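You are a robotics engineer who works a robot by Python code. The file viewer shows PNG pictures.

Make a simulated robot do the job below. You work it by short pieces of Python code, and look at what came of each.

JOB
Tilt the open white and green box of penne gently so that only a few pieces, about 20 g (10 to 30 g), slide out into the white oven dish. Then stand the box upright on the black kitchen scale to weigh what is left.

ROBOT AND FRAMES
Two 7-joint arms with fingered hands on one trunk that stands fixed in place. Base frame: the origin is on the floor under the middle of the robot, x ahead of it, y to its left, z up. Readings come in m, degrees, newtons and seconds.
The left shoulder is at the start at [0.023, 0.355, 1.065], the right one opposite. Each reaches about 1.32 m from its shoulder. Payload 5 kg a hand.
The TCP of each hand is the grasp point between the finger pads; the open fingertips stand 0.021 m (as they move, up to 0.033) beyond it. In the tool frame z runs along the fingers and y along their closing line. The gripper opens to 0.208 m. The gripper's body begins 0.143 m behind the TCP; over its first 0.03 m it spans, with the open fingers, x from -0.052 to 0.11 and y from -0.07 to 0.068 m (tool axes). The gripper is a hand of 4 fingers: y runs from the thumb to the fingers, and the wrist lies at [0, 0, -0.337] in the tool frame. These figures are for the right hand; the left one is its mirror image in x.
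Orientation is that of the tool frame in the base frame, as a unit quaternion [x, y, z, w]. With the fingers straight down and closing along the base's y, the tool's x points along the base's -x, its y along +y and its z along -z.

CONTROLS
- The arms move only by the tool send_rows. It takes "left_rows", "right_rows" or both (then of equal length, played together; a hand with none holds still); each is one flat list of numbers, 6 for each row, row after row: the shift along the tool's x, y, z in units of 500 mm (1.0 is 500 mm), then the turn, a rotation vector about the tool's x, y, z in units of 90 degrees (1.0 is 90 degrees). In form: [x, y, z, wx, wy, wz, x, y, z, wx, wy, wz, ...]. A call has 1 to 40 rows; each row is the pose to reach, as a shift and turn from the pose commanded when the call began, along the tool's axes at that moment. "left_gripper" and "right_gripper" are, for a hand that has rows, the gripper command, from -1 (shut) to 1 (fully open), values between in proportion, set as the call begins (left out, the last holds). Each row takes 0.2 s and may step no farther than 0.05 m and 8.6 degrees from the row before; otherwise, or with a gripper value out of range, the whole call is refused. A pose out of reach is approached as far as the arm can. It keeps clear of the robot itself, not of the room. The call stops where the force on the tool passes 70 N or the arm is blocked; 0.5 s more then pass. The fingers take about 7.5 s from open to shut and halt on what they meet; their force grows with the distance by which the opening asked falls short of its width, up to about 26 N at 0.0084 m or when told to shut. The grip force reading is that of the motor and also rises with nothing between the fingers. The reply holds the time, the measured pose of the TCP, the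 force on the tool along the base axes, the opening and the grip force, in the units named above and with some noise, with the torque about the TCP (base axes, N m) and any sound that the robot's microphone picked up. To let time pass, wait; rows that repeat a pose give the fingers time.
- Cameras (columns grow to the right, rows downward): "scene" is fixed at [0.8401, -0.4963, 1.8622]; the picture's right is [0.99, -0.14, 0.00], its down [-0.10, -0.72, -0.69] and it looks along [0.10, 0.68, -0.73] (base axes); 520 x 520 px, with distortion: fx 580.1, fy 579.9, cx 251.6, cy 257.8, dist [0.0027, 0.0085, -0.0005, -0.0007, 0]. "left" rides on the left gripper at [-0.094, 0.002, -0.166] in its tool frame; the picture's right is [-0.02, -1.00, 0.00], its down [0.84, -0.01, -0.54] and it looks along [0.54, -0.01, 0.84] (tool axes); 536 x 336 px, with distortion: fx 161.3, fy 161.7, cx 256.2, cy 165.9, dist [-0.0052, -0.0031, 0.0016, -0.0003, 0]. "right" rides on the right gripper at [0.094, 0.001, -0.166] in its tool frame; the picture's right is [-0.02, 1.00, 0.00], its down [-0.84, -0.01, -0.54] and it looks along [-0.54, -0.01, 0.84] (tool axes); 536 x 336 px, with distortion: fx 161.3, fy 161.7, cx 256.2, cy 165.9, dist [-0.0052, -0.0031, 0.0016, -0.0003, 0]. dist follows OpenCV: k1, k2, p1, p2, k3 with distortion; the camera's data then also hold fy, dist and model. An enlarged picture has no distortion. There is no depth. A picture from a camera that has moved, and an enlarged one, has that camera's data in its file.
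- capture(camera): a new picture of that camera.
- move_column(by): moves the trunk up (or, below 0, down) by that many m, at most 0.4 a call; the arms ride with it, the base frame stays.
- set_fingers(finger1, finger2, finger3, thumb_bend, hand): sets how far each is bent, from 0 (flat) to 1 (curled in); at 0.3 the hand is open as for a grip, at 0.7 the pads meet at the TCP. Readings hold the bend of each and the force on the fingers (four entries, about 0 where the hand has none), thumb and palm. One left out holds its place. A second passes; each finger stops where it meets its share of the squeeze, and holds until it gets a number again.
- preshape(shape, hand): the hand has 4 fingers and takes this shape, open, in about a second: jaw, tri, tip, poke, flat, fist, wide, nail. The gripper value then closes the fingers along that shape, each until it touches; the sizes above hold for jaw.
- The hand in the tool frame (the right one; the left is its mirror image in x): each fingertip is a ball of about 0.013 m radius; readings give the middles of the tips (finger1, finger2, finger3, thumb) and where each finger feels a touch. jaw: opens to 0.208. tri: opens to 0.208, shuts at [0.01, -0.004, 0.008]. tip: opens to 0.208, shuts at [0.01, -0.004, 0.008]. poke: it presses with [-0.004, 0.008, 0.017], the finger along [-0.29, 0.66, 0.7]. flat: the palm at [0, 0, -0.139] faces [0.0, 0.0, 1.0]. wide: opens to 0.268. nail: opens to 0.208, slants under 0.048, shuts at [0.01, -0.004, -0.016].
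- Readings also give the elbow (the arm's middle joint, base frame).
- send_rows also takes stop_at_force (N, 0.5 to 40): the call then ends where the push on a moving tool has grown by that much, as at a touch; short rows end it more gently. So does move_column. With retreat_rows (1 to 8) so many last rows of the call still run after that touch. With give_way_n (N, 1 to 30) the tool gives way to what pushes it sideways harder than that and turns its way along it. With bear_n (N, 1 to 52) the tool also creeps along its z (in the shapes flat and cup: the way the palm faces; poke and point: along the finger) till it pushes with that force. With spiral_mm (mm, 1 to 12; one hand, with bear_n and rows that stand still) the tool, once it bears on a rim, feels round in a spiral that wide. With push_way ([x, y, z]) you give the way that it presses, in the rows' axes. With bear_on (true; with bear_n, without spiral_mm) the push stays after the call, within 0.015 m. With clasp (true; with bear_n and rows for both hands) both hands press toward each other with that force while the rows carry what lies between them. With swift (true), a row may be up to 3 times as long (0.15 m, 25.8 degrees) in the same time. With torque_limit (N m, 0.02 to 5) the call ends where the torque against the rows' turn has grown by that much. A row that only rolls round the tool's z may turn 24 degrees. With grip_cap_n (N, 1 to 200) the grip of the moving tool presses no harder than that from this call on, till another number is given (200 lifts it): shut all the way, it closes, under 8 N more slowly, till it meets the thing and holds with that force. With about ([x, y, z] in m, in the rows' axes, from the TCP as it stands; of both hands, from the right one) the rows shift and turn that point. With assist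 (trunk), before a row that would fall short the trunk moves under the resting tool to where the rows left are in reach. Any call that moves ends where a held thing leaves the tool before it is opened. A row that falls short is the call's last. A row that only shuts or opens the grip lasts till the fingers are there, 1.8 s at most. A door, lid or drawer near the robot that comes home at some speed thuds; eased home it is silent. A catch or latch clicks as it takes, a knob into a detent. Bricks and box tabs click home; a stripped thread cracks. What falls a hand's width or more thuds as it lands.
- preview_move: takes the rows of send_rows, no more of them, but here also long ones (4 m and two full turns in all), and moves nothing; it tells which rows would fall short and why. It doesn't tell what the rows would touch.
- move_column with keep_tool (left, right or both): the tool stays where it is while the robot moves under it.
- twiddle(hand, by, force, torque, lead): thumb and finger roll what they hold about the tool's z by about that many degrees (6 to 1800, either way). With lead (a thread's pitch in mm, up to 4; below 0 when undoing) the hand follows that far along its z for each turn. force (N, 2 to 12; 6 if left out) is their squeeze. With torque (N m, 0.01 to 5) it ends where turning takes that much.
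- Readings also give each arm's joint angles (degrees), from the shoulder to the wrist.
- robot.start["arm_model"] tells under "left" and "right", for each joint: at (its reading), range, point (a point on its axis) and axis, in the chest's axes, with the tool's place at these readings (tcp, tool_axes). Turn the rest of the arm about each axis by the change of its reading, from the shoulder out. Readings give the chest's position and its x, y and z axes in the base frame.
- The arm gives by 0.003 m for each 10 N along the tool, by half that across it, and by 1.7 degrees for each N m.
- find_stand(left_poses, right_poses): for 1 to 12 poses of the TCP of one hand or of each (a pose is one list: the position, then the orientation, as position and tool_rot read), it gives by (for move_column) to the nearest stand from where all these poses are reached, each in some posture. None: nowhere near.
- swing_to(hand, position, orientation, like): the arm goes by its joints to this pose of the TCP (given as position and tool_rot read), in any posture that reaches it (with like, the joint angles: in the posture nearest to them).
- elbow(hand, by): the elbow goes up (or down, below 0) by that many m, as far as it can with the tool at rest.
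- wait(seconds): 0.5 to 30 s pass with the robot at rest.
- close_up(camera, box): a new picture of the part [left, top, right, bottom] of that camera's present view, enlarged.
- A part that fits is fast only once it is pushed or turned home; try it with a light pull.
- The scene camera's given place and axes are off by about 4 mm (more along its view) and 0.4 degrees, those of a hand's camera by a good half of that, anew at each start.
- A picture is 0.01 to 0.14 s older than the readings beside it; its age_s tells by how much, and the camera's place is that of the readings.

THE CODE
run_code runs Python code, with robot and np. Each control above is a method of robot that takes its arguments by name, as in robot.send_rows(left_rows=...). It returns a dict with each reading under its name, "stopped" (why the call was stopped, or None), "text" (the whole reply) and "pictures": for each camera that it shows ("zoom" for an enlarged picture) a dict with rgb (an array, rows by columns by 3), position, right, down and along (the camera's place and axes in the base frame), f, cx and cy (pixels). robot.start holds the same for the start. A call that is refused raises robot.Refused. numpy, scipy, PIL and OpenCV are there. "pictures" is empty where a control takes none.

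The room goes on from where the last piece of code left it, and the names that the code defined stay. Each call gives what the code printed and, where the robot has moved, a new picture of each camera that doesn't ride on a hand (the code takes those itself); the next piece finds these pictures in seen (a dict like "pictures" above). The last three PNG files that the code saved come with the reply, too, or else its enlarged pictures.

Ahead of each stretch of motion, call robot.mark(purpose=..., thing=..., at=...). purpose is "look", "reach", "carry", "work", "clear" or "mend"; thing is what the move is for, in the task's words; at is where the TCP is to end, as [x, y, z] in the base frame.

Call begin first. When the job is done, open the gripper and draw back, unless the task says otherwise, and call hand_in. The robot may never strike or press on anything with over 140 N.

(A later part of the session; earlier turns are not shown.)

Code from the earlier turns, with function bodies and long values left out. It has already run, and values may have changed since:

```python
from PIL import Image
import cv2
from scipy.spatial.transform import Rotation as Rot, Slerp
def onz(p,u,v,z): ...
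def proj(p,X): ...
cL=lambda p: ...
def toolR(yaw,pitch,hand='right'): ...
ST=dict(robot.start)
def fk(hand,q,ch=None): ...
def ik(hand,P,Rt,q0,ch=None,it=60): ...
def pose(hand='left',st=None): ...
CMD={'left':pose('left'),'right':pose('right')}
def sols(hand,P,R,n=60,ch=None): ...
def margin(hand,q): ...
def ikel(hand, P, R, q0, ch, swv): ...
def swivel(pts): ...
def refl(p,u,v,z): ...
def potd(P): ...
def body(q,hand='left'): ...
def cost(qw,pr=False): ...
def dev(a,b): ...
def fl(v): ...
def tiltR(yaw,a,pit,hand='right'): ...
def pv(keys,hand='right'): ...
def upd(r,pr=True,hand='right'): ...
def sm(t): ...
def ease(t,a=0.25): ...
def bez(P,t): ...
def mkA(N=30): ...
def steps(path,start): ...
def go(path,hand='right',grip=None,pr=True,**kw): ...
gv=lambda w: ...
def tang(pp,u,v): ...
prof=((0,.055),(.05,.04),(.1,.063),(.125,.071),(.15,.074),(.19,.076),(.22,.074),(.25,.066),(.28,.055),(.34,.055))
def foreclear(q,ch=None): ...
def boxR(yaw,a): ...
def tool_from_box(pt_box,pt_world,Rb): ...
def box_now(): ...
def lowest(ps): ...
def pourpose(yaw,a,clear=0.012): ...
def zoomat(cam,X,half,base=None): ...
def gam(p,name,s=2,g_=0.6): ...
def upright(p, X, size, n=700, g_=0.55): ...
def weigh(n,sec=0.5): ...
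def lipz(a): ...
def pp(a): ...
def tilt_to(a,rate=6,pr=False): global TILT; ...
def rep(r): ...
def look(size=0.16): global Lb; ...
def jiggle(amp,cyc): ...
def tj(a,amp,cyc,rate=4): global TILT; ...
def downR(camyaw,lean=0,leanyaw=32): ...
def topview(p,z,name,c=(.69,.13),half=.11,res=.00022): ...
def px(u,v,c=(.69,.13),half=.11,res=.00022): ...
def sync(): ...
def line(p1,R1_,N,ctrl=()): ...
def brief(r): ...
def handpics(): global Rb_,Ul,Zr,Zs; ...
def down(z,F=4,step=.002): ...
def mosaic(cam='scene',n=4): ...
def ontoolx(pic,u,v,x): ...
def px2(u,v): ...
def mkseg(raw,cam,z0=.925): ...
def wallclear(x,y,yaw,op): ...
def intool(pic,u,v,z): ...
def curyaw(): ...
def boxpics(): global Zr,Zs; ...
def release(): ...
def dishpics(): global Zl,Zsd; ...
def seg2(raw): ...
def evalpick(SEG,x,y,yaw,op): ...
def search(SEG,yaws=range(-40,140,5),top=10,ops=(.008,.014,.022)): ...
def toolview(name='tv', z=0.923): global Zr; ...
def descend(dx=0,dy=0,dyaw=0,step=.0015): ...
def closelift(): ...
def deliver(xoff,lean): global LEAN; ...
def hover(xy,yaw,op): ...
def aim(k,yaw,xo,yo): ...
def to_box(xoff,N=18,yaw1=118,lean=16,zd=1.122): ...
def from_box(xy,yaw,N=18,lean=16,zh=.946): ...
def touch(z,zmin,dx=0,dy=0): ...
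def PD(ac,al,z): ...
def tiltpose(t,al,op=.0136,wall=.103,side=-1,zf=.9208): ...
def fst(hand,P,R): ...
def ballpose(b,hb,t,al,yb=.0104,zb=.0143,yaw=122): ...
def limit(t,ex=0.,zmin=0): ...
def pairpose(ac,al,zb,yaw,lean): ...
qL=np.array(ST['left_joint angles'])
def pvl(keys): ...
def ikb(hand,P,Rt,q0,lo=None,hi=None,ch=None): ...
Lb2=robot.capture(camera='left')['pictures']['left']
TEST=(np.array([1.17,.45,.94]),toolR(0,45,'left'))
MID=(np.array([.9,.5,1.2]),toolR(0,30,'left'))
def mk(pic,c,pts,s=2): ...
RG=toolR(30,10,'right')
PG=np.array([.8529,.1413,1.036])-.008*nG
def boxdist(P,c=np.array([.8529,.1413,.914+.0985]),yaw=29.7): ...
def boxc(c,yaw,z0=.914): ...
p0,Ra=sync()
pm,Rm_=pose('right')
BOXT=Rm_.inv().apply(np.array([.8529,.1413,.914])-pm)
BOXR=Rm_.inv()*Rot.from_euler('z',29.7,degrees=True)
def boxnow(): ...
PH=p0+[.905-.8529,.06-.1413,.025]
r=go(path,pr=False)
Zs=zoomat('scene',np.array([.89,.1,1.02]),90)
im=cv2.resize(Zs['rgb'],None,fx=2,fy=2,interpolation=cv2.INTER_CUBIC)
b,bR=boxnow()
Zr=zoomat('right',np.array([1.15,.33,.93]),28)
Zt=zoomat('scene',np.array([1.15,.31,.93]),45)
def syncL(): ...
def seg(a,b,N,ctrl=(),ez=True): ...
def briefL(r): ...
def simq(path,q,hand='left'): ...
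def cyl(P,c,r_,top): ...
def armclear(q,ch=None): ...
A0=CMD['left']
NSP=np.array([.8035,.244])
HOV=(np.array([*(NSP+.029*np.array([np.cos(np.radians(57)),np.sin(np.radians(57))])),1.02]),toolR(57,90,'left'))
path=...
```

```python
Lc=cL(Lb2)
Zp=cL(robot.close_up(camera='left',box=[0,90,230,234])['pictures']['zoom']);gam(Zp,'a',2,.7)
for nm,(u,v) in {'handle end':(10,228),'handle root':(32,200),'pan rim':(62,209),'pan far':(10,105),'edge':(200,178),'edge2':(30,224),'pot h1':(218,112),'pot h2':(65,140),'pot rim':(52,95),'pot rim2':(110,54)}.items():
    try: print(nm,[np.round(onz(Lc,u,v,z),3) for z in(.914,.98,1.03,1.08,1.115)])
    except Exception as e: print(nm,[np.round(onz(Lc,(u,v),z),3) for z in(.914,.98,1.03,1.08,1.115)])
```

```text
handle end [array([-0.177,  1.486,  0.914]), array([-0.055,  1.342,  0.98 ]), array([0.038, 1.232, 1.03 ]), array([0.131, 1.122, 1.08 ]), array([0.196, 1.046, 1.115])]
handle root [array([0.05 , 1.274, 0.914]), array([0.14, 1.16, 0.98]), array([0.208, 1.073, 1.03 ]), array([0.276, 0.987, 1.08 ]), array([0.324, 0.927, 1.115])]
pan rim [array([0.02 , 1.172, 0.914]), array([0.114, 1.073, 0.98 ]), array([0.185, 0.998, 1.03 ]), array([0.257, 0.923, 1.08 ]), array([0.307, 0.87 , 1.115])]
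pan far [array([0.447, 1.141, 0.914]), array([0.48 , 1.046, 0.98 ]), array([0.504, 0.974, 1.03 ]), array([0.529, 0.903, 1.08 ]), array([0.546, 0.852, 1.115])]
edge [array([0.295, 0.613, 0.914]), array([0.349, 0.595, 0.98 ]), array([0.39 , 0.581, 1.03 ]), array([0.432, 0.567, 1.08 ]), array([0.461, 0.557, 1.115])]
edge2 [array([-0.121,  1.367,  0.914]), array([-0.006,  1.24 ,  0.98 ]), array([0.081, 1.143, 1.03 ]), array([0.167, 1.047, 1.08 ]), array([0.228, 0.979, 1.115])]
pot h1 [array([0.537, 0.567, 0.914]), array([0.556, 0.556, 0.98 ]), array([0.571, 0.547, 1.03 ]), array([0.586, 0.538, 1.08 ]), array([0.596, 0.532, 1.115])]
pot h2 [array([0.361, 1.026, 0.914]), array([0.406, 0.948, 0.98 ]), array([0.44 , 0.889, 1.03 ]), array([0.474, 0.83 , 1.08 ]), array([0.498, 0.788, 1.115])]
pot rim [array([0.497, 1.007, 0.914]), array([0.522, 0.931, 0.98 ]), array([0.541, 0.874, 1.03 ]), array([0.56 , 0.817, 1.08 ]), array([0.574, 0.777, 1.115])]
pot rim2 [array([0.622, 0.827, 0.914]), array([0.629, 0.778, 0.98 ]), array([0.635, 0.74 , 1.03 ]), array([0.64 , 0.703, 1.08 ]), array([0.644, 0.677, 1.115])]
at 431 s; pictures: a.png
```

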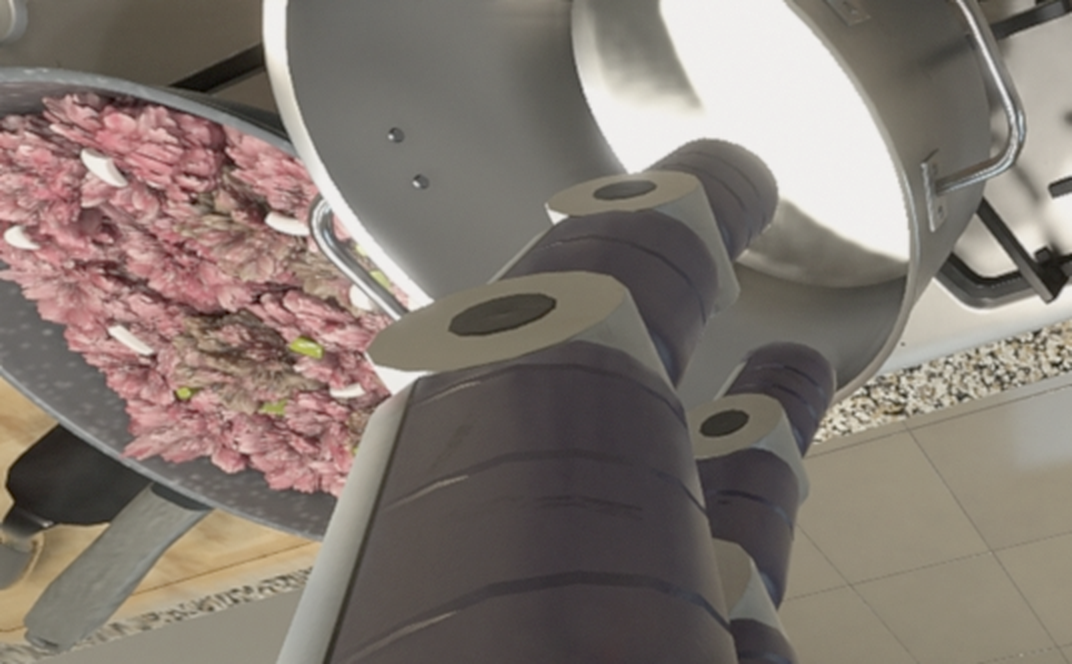

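```python
robot.mark(purpose='mend',thing='penne on the counter',at=[.82,.268,.911])
r=upd(robot.move_column(by=.15,keep_tool='right'),False);briefL(r);brief(r);print(r['right_elbow'])
r=upd(robot.preshape(shape='nail',hand='left'),False);briefL(r)
CMD['left']=pose('left');A0=CMD['left'];qL=np.array(ST['left_joint angles'])
def wp(W,yw,pt):
    Rw=toolR(yw,pt,'left');return np.array(W)+Rw.apply([0,0,.337]),Rw
for B,C in((wp([.34,.63,1.42],-15,30),wp([.42,.5,1.37],-10,35)),(wp([.33,.62,1.41],-5,25),wp([.42,.5,1.38],0,35))):
    path=seg(A0,B,14)+seg(B,C,6)+seg(C,HOV,16)
    print(np.round(B[0],3),np.round(C[0],3),pvl(path+[MID,TEST])['text'].split('\n')[0][:200])
    for i,(q,e) in enumerate(simq(path,qL)):
        if i%3==1 or i==35: print('  ',i,np.round(q),round(e,4),np.round(fk('left',q)[2][3],2),np.round(armclear(q),2))
```

```text
t 432.7 stop the arm was blocked (left forearm on something outside, ahead, 1.68 m up); the commanded pose is now the measured one p [0.5809, 0.4689, 1.3008] F [0.7, 1.2, 0.3] gap 0.2081 ff [0.0, 0.0, 0.0, 0.0, 0.0, 0.0] tips [[-0.0292, 0.1176, 0.0085], [0.0287, 0.1174, 0.0079], [0.0283, -0.1173, 0.0073], [-0.0296, -0.1168, 0.0076]] touch None q [-13.3, 143.8, 31.0, 90.0, -38.0, 95.8, -54.7] elbow [0.1507, 0.6422, 1.5655] | R [0.899, 0.0569, 1.0595] 0.1135 chest [0.0002, 0.0005, 1.1594] ['the left forearm leant on something, up to 37 N', 'stops so far: 1', 'stopped: the arm was blocked (left forearm on something outside, ahead, 1.68 m up); the commanded pose is now the measured one']
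t 432.7 stop the arm was blocked (left forearm on something outside, ahead, 1.68 m up); the commanded pose is now the measured one p [0.899, 0.0569, 1.0595] F [-0.3, -0.2, -2.7] gap 0.1135 ff [13.7, 13.7, 13.5, 0.1, 13.8, 0.0] tips [[0.0284, 0.0679, 0.0084], [-0.0289, 0.068, 0.0076], [-0.0287, -0.07, 0.008], [0.0286, -0.0713, 0.0078]] touch [[0.0297, 0.0578, 0.0079], [-0.0287, 0.0581, 0.0079], [-0.029, -0.0606, 0.0084], [0.0292, -0.0616, 0.0081]] q [65.6, 24.3, -65.3, 107.3, 11.3, -53.2, 146.8] ['the left forearm leant on something, up to 37 N', 'stops so far: 1', 'stopped: the arm was blocked (left forearm on something outside, ahead, 1.68 m up); the commanded pose is now the measured one']
[0.4648, -0.5328, 0.9751]
t 433.9 stop None p [0.5822, 0.4679, 1.3017] F [-0.4, -0.4, 0.2] gap 0.2081 ff [0.1, 0.0, 0.0, 0.0, 0.0, 0.1] tips [[-0.0292, 0.1176, 0.0085], [0.0287, 0.1174, 0.0079], [0.0283, -0.1173, 0.0073], [-0.0296, -0.1168, 0.0076]] touch None q [-13.3, 143.8, 31.0, 89.9, -37.9, 95.7, -54.7] elbow [0.1513, 0.6408, 1.563] | R [0.8999, 0.0566, 1.0596] 0.1132 chest [0.0006, 0.0003, 1.1592] ['the left forearm leant on something, up to 6 N', 'stops so far: 1']
[0.622 0.554 1.251] [0.692 0.452 1.177] left hand would fall short: row 33, 34, 35, 36, 37, 38 (row 33: joint 1, 2 at its end (1 is at the shoulder); short by 0.004 m and 1.0 degrees; another posture of the arm reaches the last pose; with a
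   1 [-12. 142.  31.  92. -40.  93. -55.] 0.0 [0.14 0.65 1.56] [0.33 0.61 0.49]
   4 [ -3. 133.  29. 104. -50.  81. -56.] 0.0 [0.08 0.72 1.52] [0.33 0.64 0.52]
   7 [  7. 119.  25. 116. -65.  70. -57.] 0.0 [0.02 0.79 1.42] [0.31 0.65 0.54]
   10 [ 22.  97.  16. 126. -84.  69. -60.] 0.0 [0.03 0.86 1.24] [0.22 0.66 0.54]
   13 [ 27.  77.  20. 128. -95.  80. -66.] 0.0 [0.1  0.86 1.08] [0.13 0.65 0.54]
   16 [ 17. 103.  10. 131. -95.  53. -52.] 0.0 [0.02 0.85 1.28] [0.18 0.6  0.5 ]
   19 [  -1.  117.   19.  131. -102.   43.  -35.] 0.0 [0.06 0.81 1.4 ] [0.17 0.55 0.46]
   22 [ -7. 124.  23. 129. -99.  44. -25.] 0.0 [0.09 0.77 1.45] [0.19 0.53 0.45]
   25 [-19. 139.  30. 120. -84.  49. -13.] 0.0 [0.18 0.68 1.52] [0.22 0.47 0.41]
   28 [-33. 147.  39. 105. -70.  59.  -6.] 0.0 [0.28 0.61 1.51] [0.25 0.41 0.36]
   31 [-56. 147.  65.  87. -71.  82.   5.] 0.0 [0.4  0.6  1.39] [0.16 0.35 0.31]
   34 [-66. 147.  75.  81. -71.  88.  12.] 0.024 [0.43 0.6  1.33] [0.11 0.3  0.26]
   35 [-66. 147.  75.  81. -70.  88.  12.] 0.0265 [0.43 0.6  1.33] [0.11 0.3  0.26]
[0.634 0.593 1.268] [0.696 0.5   1.187] every row is in reach
   1 [-11. 142.  31.  92. -40.  93. -55.] 0.0 [0.14 0.65 1.56] [0.33 0.61 0.49]
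   4 [ -2. 133.  28. 104. -52.  80. -54.] 0.0 [0.07 0.71 1.52] [0.33 0.64 0.52]
   7 [  9. 121.  22. 117. -69.  68. -51.] 0.0 [0.01 0.79 1.43] [0.32 0.66 0.54]
   10 [ 30.  99.   7. 127. -93.  67. -51.] 0.0 [0.01 0.86 1.25] [0.22 0.66 0.55]
   13 [  28.   73.   21.  131. -107.   84.  -59.] 0.0 [0.11 0.85 1.06] [0.12 0.66 0.55]
   16 [  51.   78.  -11.  132. -111.   82.  -48.] 0.0 [0.13 0.85 1.11] [0.1  0.6  0.51]
   19 [  61.   65.  -22.  131. -119.   95.  -44.] 0.0 [0.23 0.81 1.08] [0.02 0.55 0.46]
   22 [  66.   59.  -28.  128. -121.  103.  -38.] 0.0 [0.29 0.78 1.08] [-0.02  0.53  0.45]
   25 [  76.   47.  -40.  118. -121.  115.  -22.] 0.0 [0.38 0.71 1.1 ] [-0.08  0.46  0.38]
   28 [  86.   41.  -56.  104. -111.  115.   -4.] 0.0 [0.43 0.67 1.15] [-0.05  0.39  0.33]
   31 [  89.   32.  -62.   87. -103.  115.    7.] 0.0001 [0.47 0.6  1.17] [-0.04  0.32  0.27]
   34 [ 89.  26. -63.  75. -99. 115.  12.] 0.0 [0.49 0.55 1.16] [-0.04  0.28  0.24]
   35 [ 89.  26. -63.  74. -99. 115.  13.] 0.0 [0.49 0.55 1.16] [-0.04  0.28  0.24]
at 434 s; pictures: scene
```

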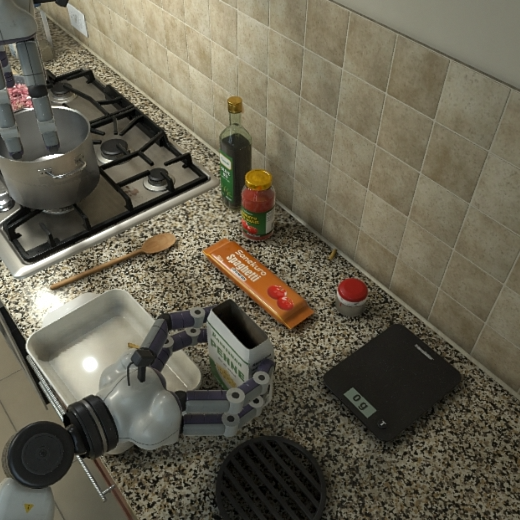

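```python
B=wp([.33,.62,1.41],-5,24);C=wp([.42,.5,1.37],0,30)
pathB=seg(A0,B,15,ctrl=[A0[0]+[0,0,-.07]])
t=pvl(pathB+seg(B,C,6)+[HOV,MID,TEST])['text'].split('\n')[0];print(t[:200],steps(pathB,A0))
for q,e in simq(pathB,qL)[:6]: print(np.round(fk('left',q)[2][[3,4,5],2],3))
assert t.startswith('every')
r=go(pathB[:12],hand='left',pr=False,grip=gv(.13));briefL(r)
```

```text
every row is in reach (np.float64(0.01957387948593131), np.float64(6.021444335471329))
[1.562 1.606 1.637]
[1.56  1.603 1.632]
[1.554 1.596 1.623]
[1.544 1.584 1.608]
[1.529 1.568 1.592]
[1.51  1.549 1.573]
t 437.5 stop None p [0.6237, 0.5692, 1.2645] F [-0.5, 0.6, -1.2] gap 0.1318 ff [0.1, 0.1, 0.1, 0.0, 0.1, 0.1] tips [[-0.0285, 0.077, 0.0088], [0.0292, 0.0761, 0.0091], [0.0288, -0.0778, 0.0081], [-0.0292, -0.0786, 0.0091]] touch None q [14.4, 90.3, 27.2, 130.2, -98.7, 74.4, -50.1] elbow [0.0474, 0.865, 1.1867] | R [0.9002, 0.0564, 1.0596] 0.1132 chest [0.0007, 0.0006, 1.1594] ['stops so far: 1']
at 437 s; pictures: scene
```

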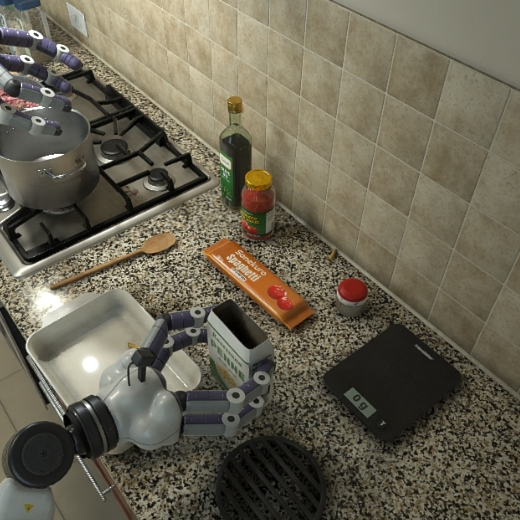

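```python
qL=np.array(ST['left_joint angles'])
HPL=np.array([[sx*.05,sy*y_,z_] for sx in(-1,1) for sy in(-1,1) for y_,z_ in((.09,.022),(.12,-.06),(.07,-.14),(.06,-.22))]+[[-.11,0,-.15]])
def allclear(q,ch=None):
    p,R_,pts,axs=fk('left',q,ch);A=np.vstack([np.linspace(pts[1],pts[3],10),np.linspace(pts[3],pts[5],12)]);H=p+HPL@R_.T
    return dict(pot=cyl(A,[.535,.68],.115,1.115).min()-.085,poth=cyl(A,[.585,.555],.045,1.10).min()-.085,pan=cyl(A,[.35,.995],.16,1.035).min()-.085,top=A[:,2].max()+.08,hpot=cyl(H,[.535,.68],.16,1.115).min(),hz=H[:,2].min())
fm=lambda d:{k:round(float(v),3) for k,v in d.items()}
for qg in([125,62,-85,118,-108,78,-35],[130,55,-90,112,-110,82,-25],[135,50,-92,108,-110,85,-15]):
    qg=np.array(qg,float);p,R_,pts,_=fk('left',qg);print(qg,np.round(p,3),np.round(R_[:,2],2),np.round(-R_[:,0],2),'elbow',np.round(pts[3],2),'wrist',np.round(pts[5],2))
    for u in(.25,.5,.75,1): q=qL+(qg-qL)*u;print('   ',np.round(fk('left',q)[0],2),np.round(fk('left',q)[2][3],2),fm(allclear(q)))
    for i,(q,e) in enumerate(simq(seg((p,Rot.from_matrix(R_)),HOV,12)+[(HOV[0]-[0,0,.11],HOV[1])],qg)):
        if i%4==0: print('   >',np.round(q),np.round(fk('left',q)[2][3],2),fm(allclear(q)))
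Lv=robot.capture(camera='left')['pictures']['left'];gam(Lv,'a',2,.9)
```

```text
[ 125.   62.  -85.  118. -108.   78.  -35.] [0.755 0.407 1.351] [ 0.87 -0.04 -0.49] [ 0.49 -0.03  0.87] elbow [0.24 0.79 1.32] wrist [0.46 0.42 1.52]
    [0.66 0.57 1.25] [0.09 0.86 1.14] {'pot': 0.17, 'poth': 0.277, 'pan': 0.084, 'top': 1.502, 'hpot': 0.069, 'hz': 1.184}
    [0.7  0.51 1.26] [0.16 0.85 1.14] {'pot': 0.129, 'poth': 0.242, 'pan': 0.047, 'top': 1.51, 'hpot': 0.079, 'hz': 1.188}
    [0.74 0.44 1.3 ] [0.23 0.82 1.21] {'pot': 0.127, 'poth': 0.238, 'pan': 0.094, 'top': 1.546, 'hpot': 0.151, 'hz': 1.228}
    [0.75 0.41 1.35] [0.24 0.79 1.32] {'pot': 0.192, 'poth': 0.286, 'pan': 0.207, 'top': 1.595, 'hpot': 0.222, 'hz': 1.296}
   > [ 125.   61.  -85.  118. -108.   79.  -34.] [0.25 0.78 1.32] {'pot': 0.191, 'poth': 0.284, 'pan': 0.209, 'top': 1.595, 'hpot': 0.216, 'hz': 1.291}
   > [120.  47. -90. 107. -99.  92. -10.] [0.34 0.7  1.35] {'pot': 0.156, 'poth': 0.233, 'pan': 0.255, 'top': 1.567, 'hpot': 0.157, 'hz': 1.163}
   > [110.  34. -92.  84. -84.  98.   8.] [0.44 0.61 1.31] {'pot': 0.104, 'poth': 0.147, 'pan': 0.279, 'top': 1.487, 'hpot': 0.186, 'hz': 1.038}
   > [ 99.  31. -95.  78. -82.  92.  14.] [0.47 0.59 1.23] {'pot': 0.029, 'poth': 0.048, 'pan': 0.245, 'top': 1.327, 'hpot': 0.21, 'hz': 0.888}
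[ 130.   55.  -90.  112. -110.   82.  -25.] [0.783 0.401 1.387] [ 0.87  0.07 -0.48] [0.48 0.1  0.87] elbow [0.27 0.75 1.37] wrist [0.49 0.38 1.55]
    [0.67 0.57 1.25] [0.1  0.86 1.13] {'pot': 0.158, 'poth': 0.269, 'pan': 0.07, 'top': 1.5, 'hpot': 0.06, 'hz': 1.175}
    [0.72 0.51 1.26] [0.19 0.84 1.14] {'pot': 0.108, 'poth': 0.226, 'pan': 0.035, 'top': 1.514, 'hpot': 0.082, 'hz': 1.18}
    [0.77 0.42 1.31] [0.27 0.8  1.23] {'pot': 0.114, 'poth': 0.226, 'pan': 0.113, 'top': 1.566, 'hpot': 0.162, 'hz': 1.232}
    [0.78 0.4  1.39] [0.27 0.75 1.37] {'pot': 0.206, 'poth': 0.303, 'pan': 0.256, 'top': 1.63, 'hpot': 0.257, 'hz': 1.328}
   > [ 130.   54.  -90.  112. -110.   83.  -24.] [0.27 0.75 1.37] {'pot': 0.205, 'poth': 0.301, 'pan': 0.258, 'top': 1.629, 'hpot': 0.251, 'hz': 1.32}
   > [124.  43. -93. 102. -98.  93.  -5.] [0.35 0.68 1.38] {'pot': 0.177, 'poth': 0.252, 'pan': 0.289, 'top': 1.59, 'hpot': 0.184, 'hz': 1.184}
   > [112.  33. -95.  83. -83.  97.   9.] [0.44 0.6  1.33] {'pot': 0.117, 'poth': 0.159, 'pan': 0.294, 'top': 1.493, 'hpot': 0.19, 'hz': 1.045}
   > [101.  31. -97.  78. -81.  90.  14.] [0.47 0.59 1.24] {'pot': 0.04, 'poth': 0.057, 'pan': 0.251, 'top': 1.327, 'hpot': 0.21, 'hz': 0.888}
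[ 135.   50.  -92.  108. -110.   85.  -15.] [0.782 0.387 1.445] [ 0.88  0.13 -0.45] [0.41 0.25 0.88] elbow [0.27 0.72 1.41] wrist [0.48 0.34 1.6 ]
    [0.67 0.58 1.25] [0.11 0.86 1.12] {'pot': 0.153, 'poth': 0.267, 'pan': 0.061, 'top': 1.503, 'hpot': 0.059, 'hz': 1.174}
    [0.73 0.5  1.27] [0.21 0.83 1.14] {'pot': 0.099, 'poth': 0.222, 'pan': 0.032, 'top': 1.528, 'hpot': 0.097, 'hz': 1.188}
    [0.78 0.4  1.34] [0.29 0.78 1.25] {'pot': 0.114, 'poth': 0.232, 'pan': 0.137, 'top': 1.596, 'hpot': 0.189, 'hz': 1.257}
    [0.78 0.39 1.44] [0.27 0.72 1.41] {'pot': 0.23, 'poth': 0.333, 'pan': 0.301, 'top': 1.676, 'hpot': 0.302, 'hz': 1.376}
   > [ 135.   50.  -92.  108. -109.   86.  -14.] [0.28 0.72 1.41] {'pot': 0.229, 'poth': 0.331, 'pan': 0.302, 'top': 1.674, 'hpot': 0.296, 'hz': 1.367}
   > [127.  41. -95.  99. -97.  94.   1.] [0.35 0.66 1.4 ] {'pot': 0.198, 'poth': 0.277, 'pan': 0.316, 'top': 1.621, 'hpot': 0.213, 'hz': 1.214}
   > [114.  32. -97.  82. -81.  96.  10.] [0.43 0.6  1.34] {'pot': 0.129, 'poth': 0.172, 'pan': 0.304, 'top': 1.502, 'hpot': 0.192, 'hz': 1.053}
   > [102.  31. -99.  78. -79.  89.  14.] [0.47 0.58 1.25] {'pot': 0.048, 'poth': 0.063, 'pan': 0.257, 'top': 1.328, 'hpot': 0.21, 'hz': 0.888}
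at 437 s; pictures: a.png
```

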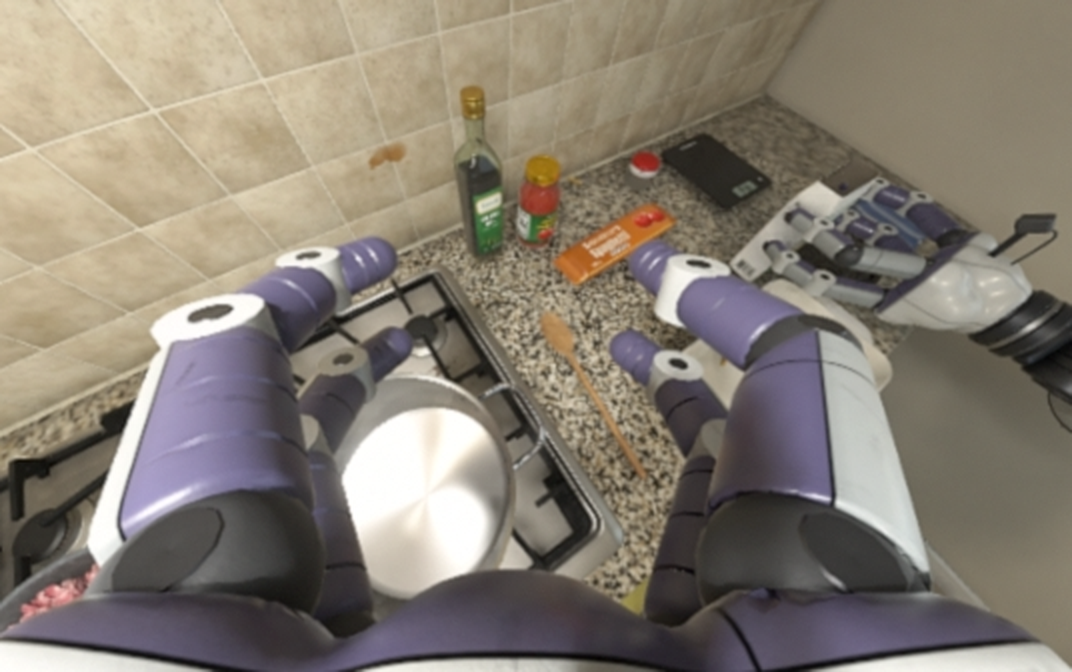

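```python
qg=np.array([135,65,-106,119,-100,70,-33.]);p,R_,pts,_=fk('left',qg);print(np.round(p,3),np.round(R_[:,2],2),'elbow',np.round(pts[3],2),'wrist',np.round(pts[5],2))
for u in(.25,.5,.75,1):
    c=allclear(qL+(qg-qL)*u);print(fm(c));assert c['pan']>.04 and c['hpot']>.04 and c['top']<1.61
for i,(q,e) in enumerate(simq(seg((p,Rot.from_matrix(R_)),HOV,12)+[(HOV[0]-[0,0,.11],HOV[1])],qg)):
    if i%4==0: print('   >',np.round(q),np.round(fk('left',q)[2][3],2),fm(allclear(q)))
try:
    r=upd(robot.swing_to(hand='left',position=fl(p),orientation=[float(v) for v in Rot.from_matrix(R_).as_quat()],like=[float(v) for v in qg]),False);briefL(r);CMD['left']=pose('left')
except robot.Refused as e: print('REF',e)
```

```text
[0.751 0.429 1.232] [ 0.76 -0.07 -0.64] elbow [0.2  0.8  1.33] wrist [0.49 0.45 1.45]
{'pot': 0.162, 'poth': 0.262, 'pan': 0.088, 'top': 1.489, 'hpot': 0.043, 'hz': 1.158}
{'pot': 0.121, 'poth': 0.22, 'pan': 0.058, 'top': 1.482, 'hpot': 0.051, 'hz': 1.136}
{'pot': 0.127, 'poth': 0.214, 'pan': 0.109, 'top': 1.499, 'hpot': 0.078, 'hz': 1.143}
{'pot': 0.194, 'poth': 0.254, 'pan': 0.218, 'top': 1.528, 'hpot': 0.114, 'hz': 1.174}
   > [ 135.   64. -106.  119. -100.   71.  -32.] [0.21 0.8  1.33] {'pot': 0.194, 'poth': 0.254, 'pan': 0.222, 'top': 1.528, 'hpot': 0.111, 'hz': 1.17}
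   > [ 130.   48. -108.  107.  -90.   80.  -10.] [0.31 0.71 1.38] {'pot': 0.197, 'poth': 0.238, 'pan': 0.281, 'top': 1.517, 'hpot': 0.109, 'hz': 1.092}
   > [ 120.   33. -109.   84.  -73.   87.    6.] [0.42 0.6  1.37] {'pot': 0.16, 'poth': 0.194, 'pan': 0.322, 'top': 1.469, 'hpot': 0.182, 'hz': 1.02}
   > [ 110.   29. -112.   78.  -71.   82.   12.] [0.46 0.57 1.3 ] {'pot': 0.097, 'poth': 0.103, 'pan': 0.299, 'top': 1.381, 'hpot': 0.21, 'hz': 0.888}
t 446.8 stop None p [0.7513, 0.429, 1.2329] F [-0.5, 0.3, 0.3] gap 0.1318 ff [0.1, 0.1, 0.1, 0.1, 0.0, 0.0] tips [[-0.0285, 0.077, 0.0088], [0.0292, 0.0761, 0.0091], [0.0288, -0.0778, 0.0081], [-0.0292, -0.0786, 0.0091]] touch None q [130.6, 65.8, -100.8, 119.1, -101.0, 71.6, -33.7] elbow [0.2104, 0.8047, 1.3102] | R [0.9003, 0.0562, 1.0597] 0.1132 chest [0.0007, 0.0003, 1.1594] ['stops so far: 1']
at 447 s; pictures: scene
```

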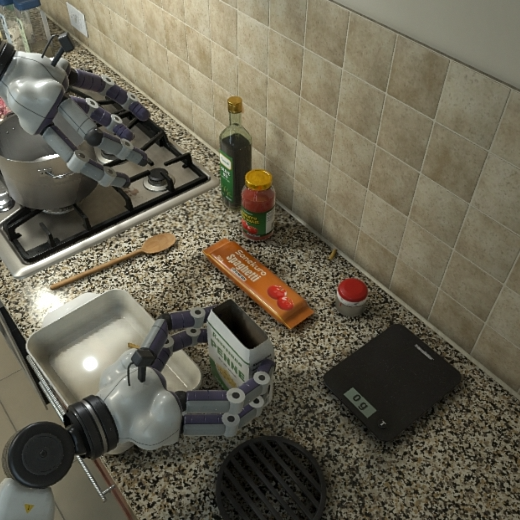

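```python
def toolviewL(name='tv',z=.918,c=None,yaw=None,box=[150,60,363,193],res=.00015):
    global Zlh
    Zlh=cL(robot.close_up(camera='left',box=box)['pictures']['zoom'])
    p,R=pose('left');ey=-R.apply([0,1,0]);ey[2]=0;ey/=np.linalg.norm(ey);ex=np.array([-ey[1],ey[0],0]);n=900
    o=np.array([p[0],p[1],z]) if c is None else np.array([c[0],c[1],z])
    src=np.float32([[0,0],[n,0],[n,n],[0,n]]);W=np.array([o+ex*(n/2-v)*res+ey*(u-n/2)*res for u,v in src])
    H=cv2.getPerspectiveTransform(np.float32(proj(Zlh,W)),src);im=cv2.warpPerspective(Zlh['rgb'],H,(n,n),flags=cv2.INTER_CUBIC)
    im=(255*(im/255.)**.75).astype(np.uint8)
    for k in range(-120,121,10):
        c_=int(n/2+k/1000/res);cv2.line(im,(c_,0),(c_,n if k==0 else 12),(0,200,255),1);cv2.putText(im,str(k),(c_+2,26),0,.45,(0,255,255),1)
        c_=int(n/2-k/1000/res);cv2.line(im,(0,c_),(12,c_),(0,200,255),1);cv2.putText(im,str(k),(14,c_+4),0,.45,(0,255,255),1)
    for t in np.array(ST['left_fingertips']):
        b=p+R.apply(t)-o;cv2.circle(im,(int(n/2+b@ey/res),int(n/2-b@ex/res)),int(.0118/res),(0,255,0),1)
        e=[p+R.apply(t+[s_*.0055,-np.sign(t[1])*.0093,.012])-o for s_ in(-1,1)];cv2.line(im,*[(int(n/2+b@ey/res),int(n/2-b@ex/res)) for b in e],(255,0,0),2)
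    Image.fromarray(im).save(name+'.png')
def picsL(half=60):
    global Zs,Zlr
    Zlr=cL(robot.close_up(camera='left',box=[110,40,402,223])['pictures']['zoom']);Zs=zoomat('scene',pose('left')[0]+[0,0,.01],half)
    a=(255*(cv2.resize(Zlr['rgb'],(1072,672),interpolation=cv2.INTER_CUBIC)/255.)**.8).astype(np.uint8)
    Image.fromarray(np.hstack([a,cv2.resize(Zs['rgb'],(672,672),interpolation=cv2.INTER_CUBIC)])).save('a.png')
A1=syncL();H1=(np.array([*HOV[0][:2],.955]),HOV[1])
path=seg(A1,H1,19,ctrl=[H1[0]+[-.01,.02,.15]]);t=pvl(path)['text'].split('\n')[0];print(t,steps(path,A1));assert t.startswith('every')
print([fm(allclear(q)) for q,e in simq(path,np.array(ST['left_joint angles']))[-1:]])
r=go(path,hand='left',pr=False,grip=gv(.02));briefL(r);print(fm(allclear(np.array(r['left_joint angles']))));toolviewL();picsL()
```

```text
every row is in reach (np.float64(0.025465004420652533), np.float64(5.252843569069365))
[{'pot': 0.096, 'poth': 0.114, 'pan': 0.296, 'top': 1.379, 'hpot': 0.21, 'hz': 0.933}]
t 451.1 stop None p [0.8188, 0.2689, 0.9531] F [-0.3, 0.2, 0.2] gap 0.0198 ff [0.0, 0.0, 0.1, 0.0, 0.0, 0.0] tips [[-0.0291, 0.0234, -0.016], [0.0293, 0.0226, -0.0156], [0.0289, -0.0227, -0.0154], [-0.0291, -0.0236, -0.0162]] touch None q [108.8, 29.4, -105.7, 76.7, -72.7, 88.1, 12.1] elbow [0.4617, 0.5734, 1.2967] | R [0.9011, 0.0556, 1.0588] 0.1132 chest [0.0006, 0.0007, 1.1588] ['stops so far: 1']
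{'pot': 0.093, 'poth': 0.112, 'pan': 0.294, 'top': 1.377, 'hpot': 0.209, 'hz': 0.93}
at 451 s; pictures: scene, tv.png, a.png
```

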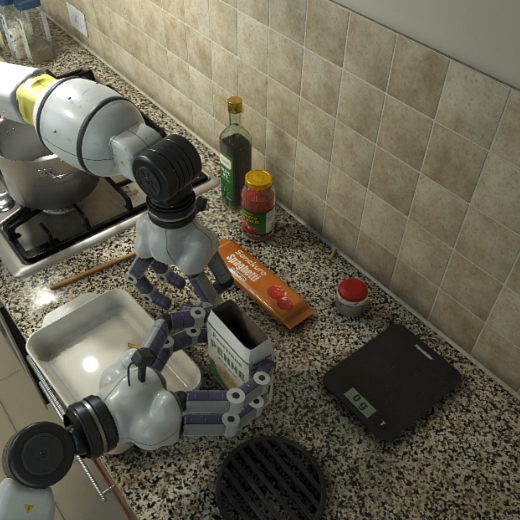

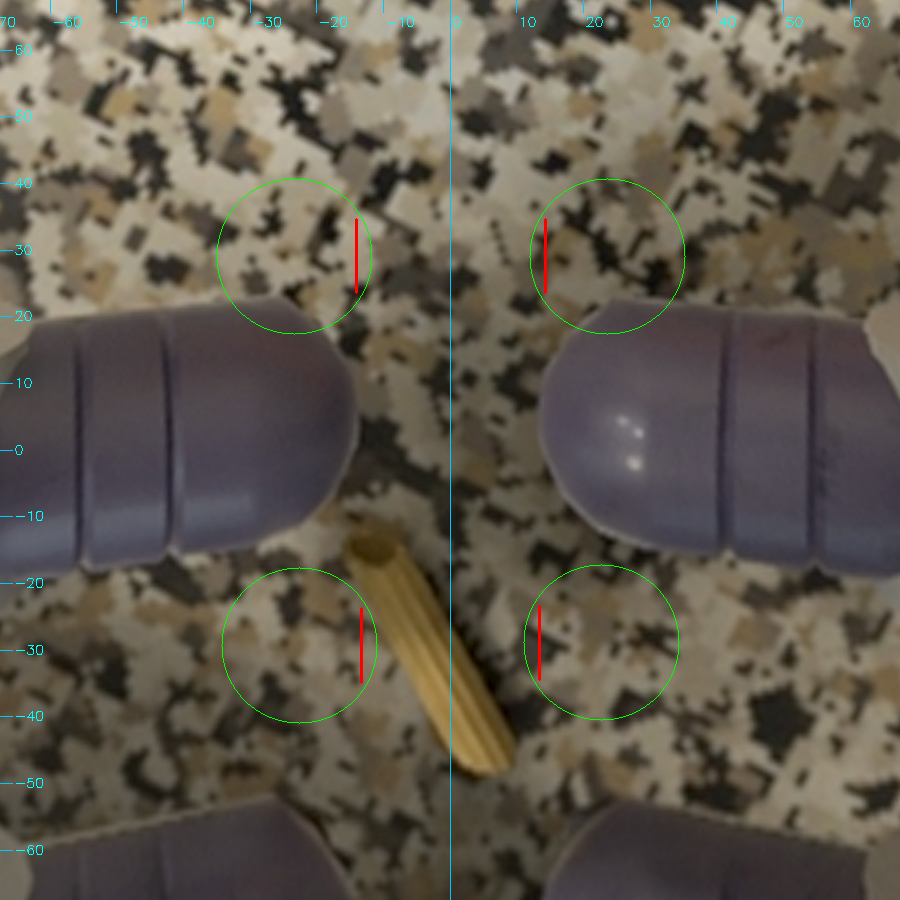

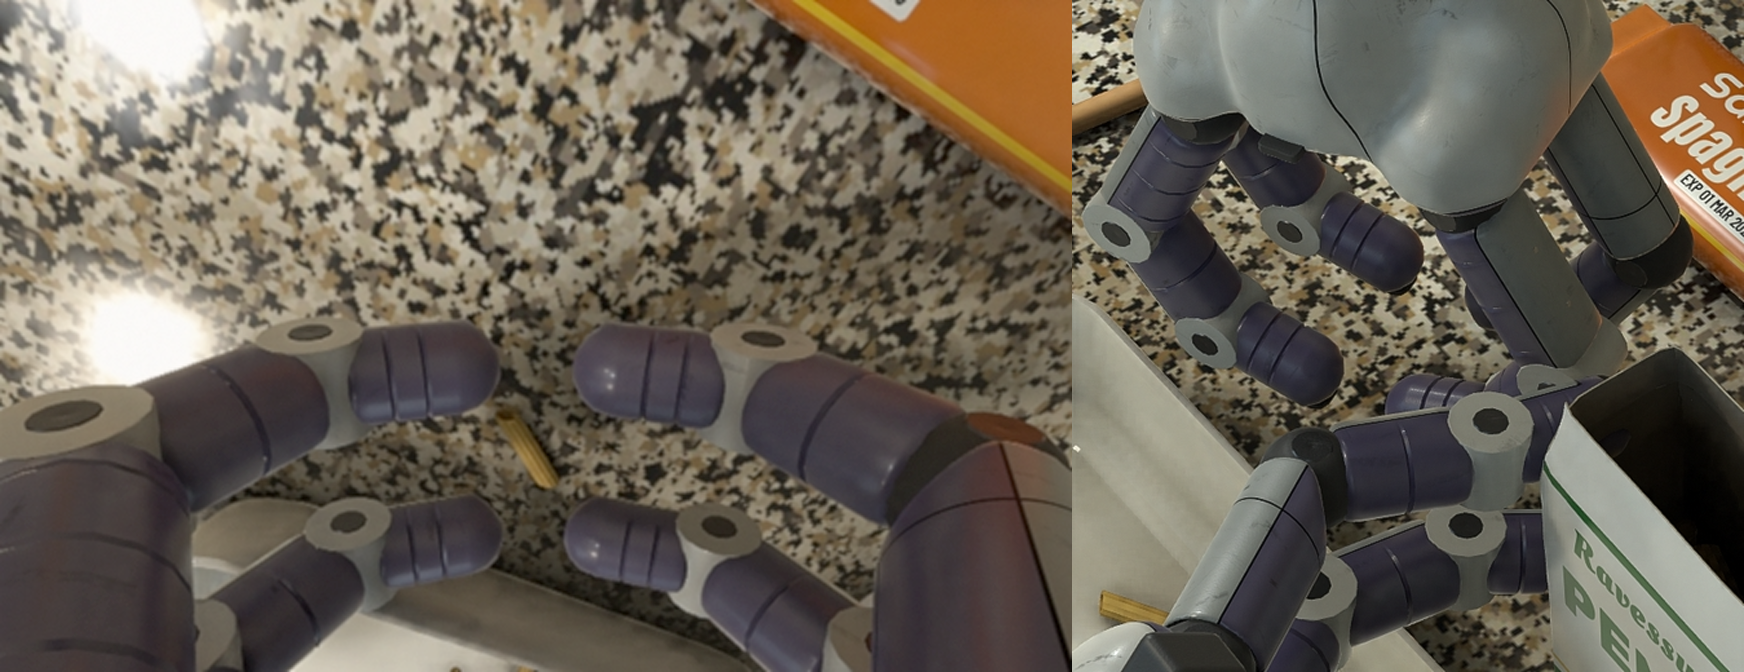

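```python
def pinchL(xy,z,yaw,pitch=90):
    R_=toolR(yaw,pitch,'left');return np.array([xy[0],xy[1],z])-R_.apply([.029,0,-.0155]),R_
A1=syncL();PN=np.array([.8018,.2448])
path=seg(A1,pinchL(PN,.9415,55),6,ez=False)+[pinchL(PN,z,55) for z in np.arange(.939,.9215,-.0015)]
r=go(path,hand='left',pr=False,stop_at_force=3);CMD['left']=(pose('left')[0],path[-1][1]);briefL(r);toolviewL();picsL()
```

```text
t 455.3 stop stopped in row 18 (left hand): the force on the tool changed by as much as was asked; the commanded pose now lies on the row's line, as far along as the tool got p [0.8169, 0.2685, 0.9111] F [-0.2, 0.5, 1.7] gap 0.02 ff [0.1, 0.2, 0.6, 0.0, 0.8, 0.0] tips [[-0.0291, 0.0234, -0.016], [0.0293, 0.0226, -0.0156], [0.0289, -0.0227, -0.0154], [-0.0297, -0.0218, -0.016]] touch [None, None, [0.029, -0.0229, -0.0024], [-0.0292, -0.0223, -0.0029]] q [106.6, 29.7, -107.0, 78.1, -74.2, 85.2, 10.7] elbow [0.4631, 0.5756, 1.2807] | R [0.9009, 0.0558, 1.0588] 0.1132 chest [0.0008, -0.0007, 1.1608] ['stops so far: 1', "stopped in row 18 (left hand): the force on the tool changed by as much as was asked; the commanded pose now lies on the row's line, as far along as the tool got"]
at 455 s; pictures: scene, tv.png, a.png
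```

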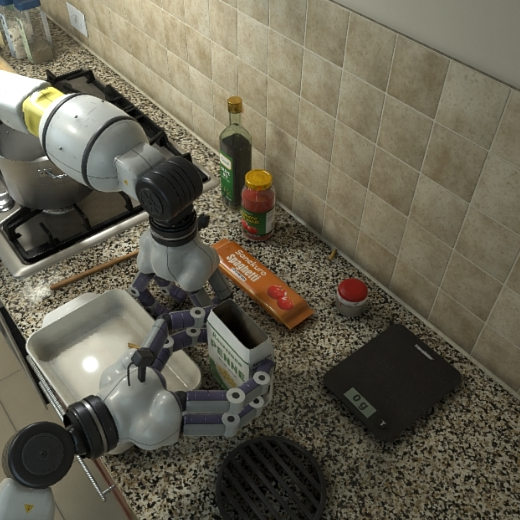

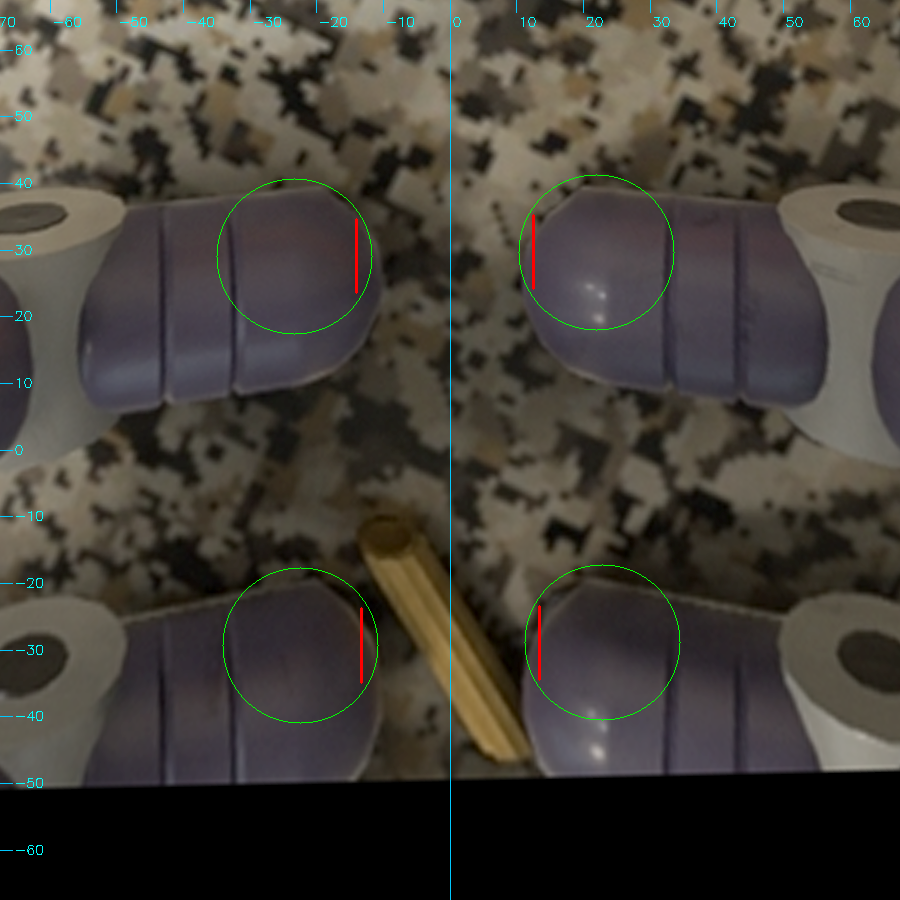

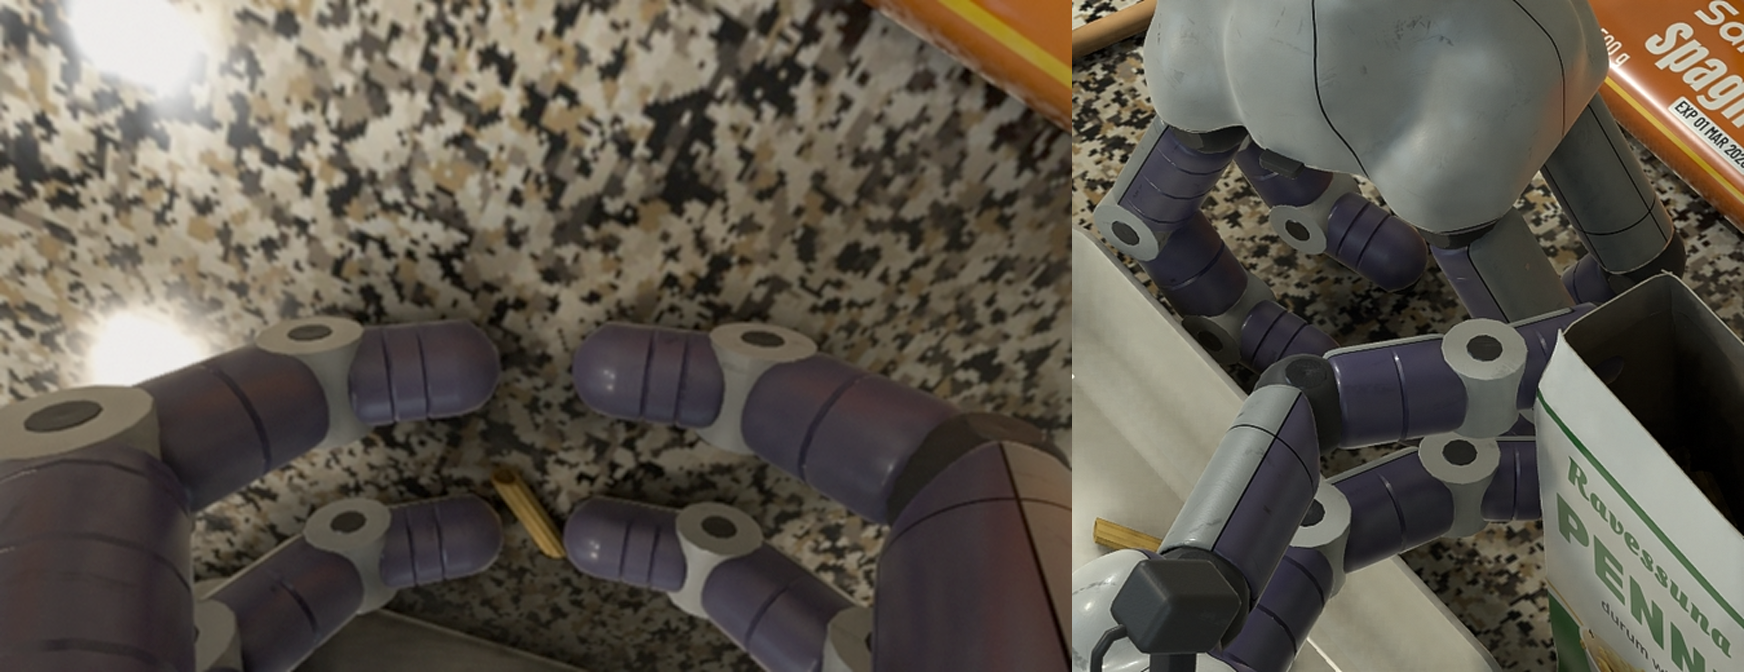

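```python
syncL();r=go([CMD['left']],hand='left',pr=False,grip=gv(.004),grip_cap_n=2);briefL(r);toolviewL()
```

```text
t 457.0 stop None p [0.8176, 0.2696, 0.9129] F [-0.38, 0.01, 2.26] gap 0.0002 ff [0.0, 0.0, 0.0, 0.0, 0.1, 0.1] tips [[-0.029, 0.0091, -0.0141], [0.0292, 0.0093, -0.0148], [0.0288, -0.0112, -0.014], [-0.0286, -0.0103, -0.0139]] touch None q [106.7, 29.7, -106.9, 78.0, -74.1, 85.3, 10.7] elbow [0.4631, 0.5756, 1.2807] | R [0.9008, 0.0558, 1.0589] 0.1132 chest [0.0007, -0.0007, 1.1608] ['stops so far: 1']
at 458 s; pictures: scene, tv.png
```

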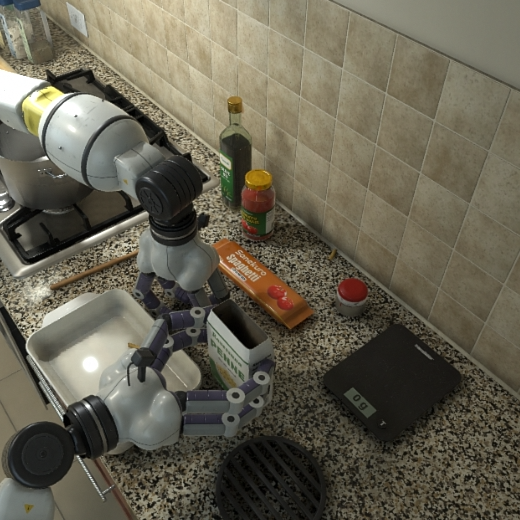

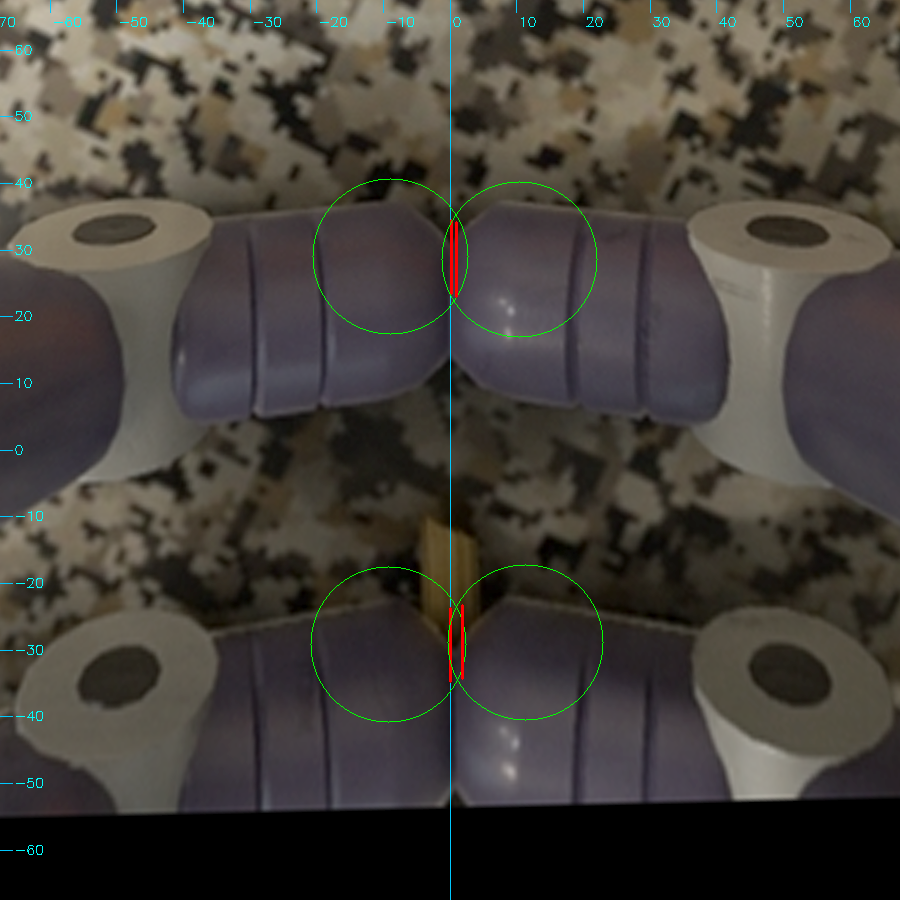

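```python
p0,Ra=syncL();r=go([(p0+[0,0,z],Ra) for z in (.001,.003,.006,.01,.015,.02,.026,.032,.038)],hand='left',pr=False);briefL(r);picsL()
def leanL(yaw,lean,ly):
    ax=np.array([np.sin(np.radians(ly)),-np.cos(np.radians(ly)),0]);return Rot.from_rotvec(ax*np.radians(lean))*toolR(yaw,90,'left')
b,bR=boxnow();top=b+bR.apply([0,0,.197]);print(top)
RD=leanL(119,7,-30);DROP=(top+[0,0,.019]+.004*np.array([-.5,.866,0])-RD.apply([.029,0,-.003]),RD)
A1=syncL();path=seg(A1,DROP,20,ctrl=[A1[0]+[0,0,.2],np.array([.83,.2,1.19]),DROP[0]+[-.015,.03,.03]])
print(DROP[0],pvl(path)['text'].split('\n')[0],steps(path,A1))
for q,e in simq(path,np.array(ST['left_joint angles']))[3::4]: print(np.round(q),round(e,4),fm(allclear(q)))
```

```text
t 462.9 stop None p [0.8184, 0.2693, 0.9493] F [0.3, 0.3, -0.5] gap 0.0002 ff [0.1, 0.2, 0.0, 0.0, 0.0, 0.0] tips [[-0.029, 0.0091, -0.0141], [0.0292, 0.0088, -0.0146], [0.0288, -0.0112, -0.014], [-0.0286, -0.0103, -0.0139]] touch None q [108.5, 29.4, -105.7, 76.9, -73.0, 87.8, 10.2] elbow [0.4617, 0.5751, 1.2955] | R [0.901, 0.0558, 1.0587] 0.1132 chest [0.0009, -0.0007, 1.1608] ['stops so far: 1']
[0.9056 0.0604 1.1339]
[0.89   0.0889 1.1469] every row is in reach (np.float64(0.03428511553168886), np.float64(4.2894158055352625))
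[ 113.   29. -104.   75.  -70.   92.   16.] 0.0 {'pot': 0.124, 'poth': 0.153, 'pan': 0.318, 'top': 1.441, 'hpot': 0.213, 'hz': 1.001}
[ 118.   23. -103.   65.  -66.   97.   30.] 0.0 {'pot': 0.178, 'poth': 0.208, 'pan': 0.376, 'top': 1.55, 'hpot': 0.273, 'hz': 1.107}
[ 119.   15. -103.   56.  -64.   97.   46.] 0.0 {'pot': 0.211, 'poth': 0.23, 'pan': 0.418, 'top': 1.585, 'hpot': 0.369, 'hz': 1.139}
[ 118.    8. -105.   49.  -63.   94.   62.] 0.0 {'pot': 0.231, 'poth': 0.239, 'pan': 0.443, 'top': 1.573, 'hpot': 0.429, 'hz': 1.126}
[ 117.    7. -106.   48.  -63.   93.   69.] 0.0 {'pot': 0.234, 'poth': 0.24, 'pan': 0.447, 'top': 1.562, 'hpot': 0.438, 'hz': 1.114}
at 465 s; pictures: scene, a.png
```

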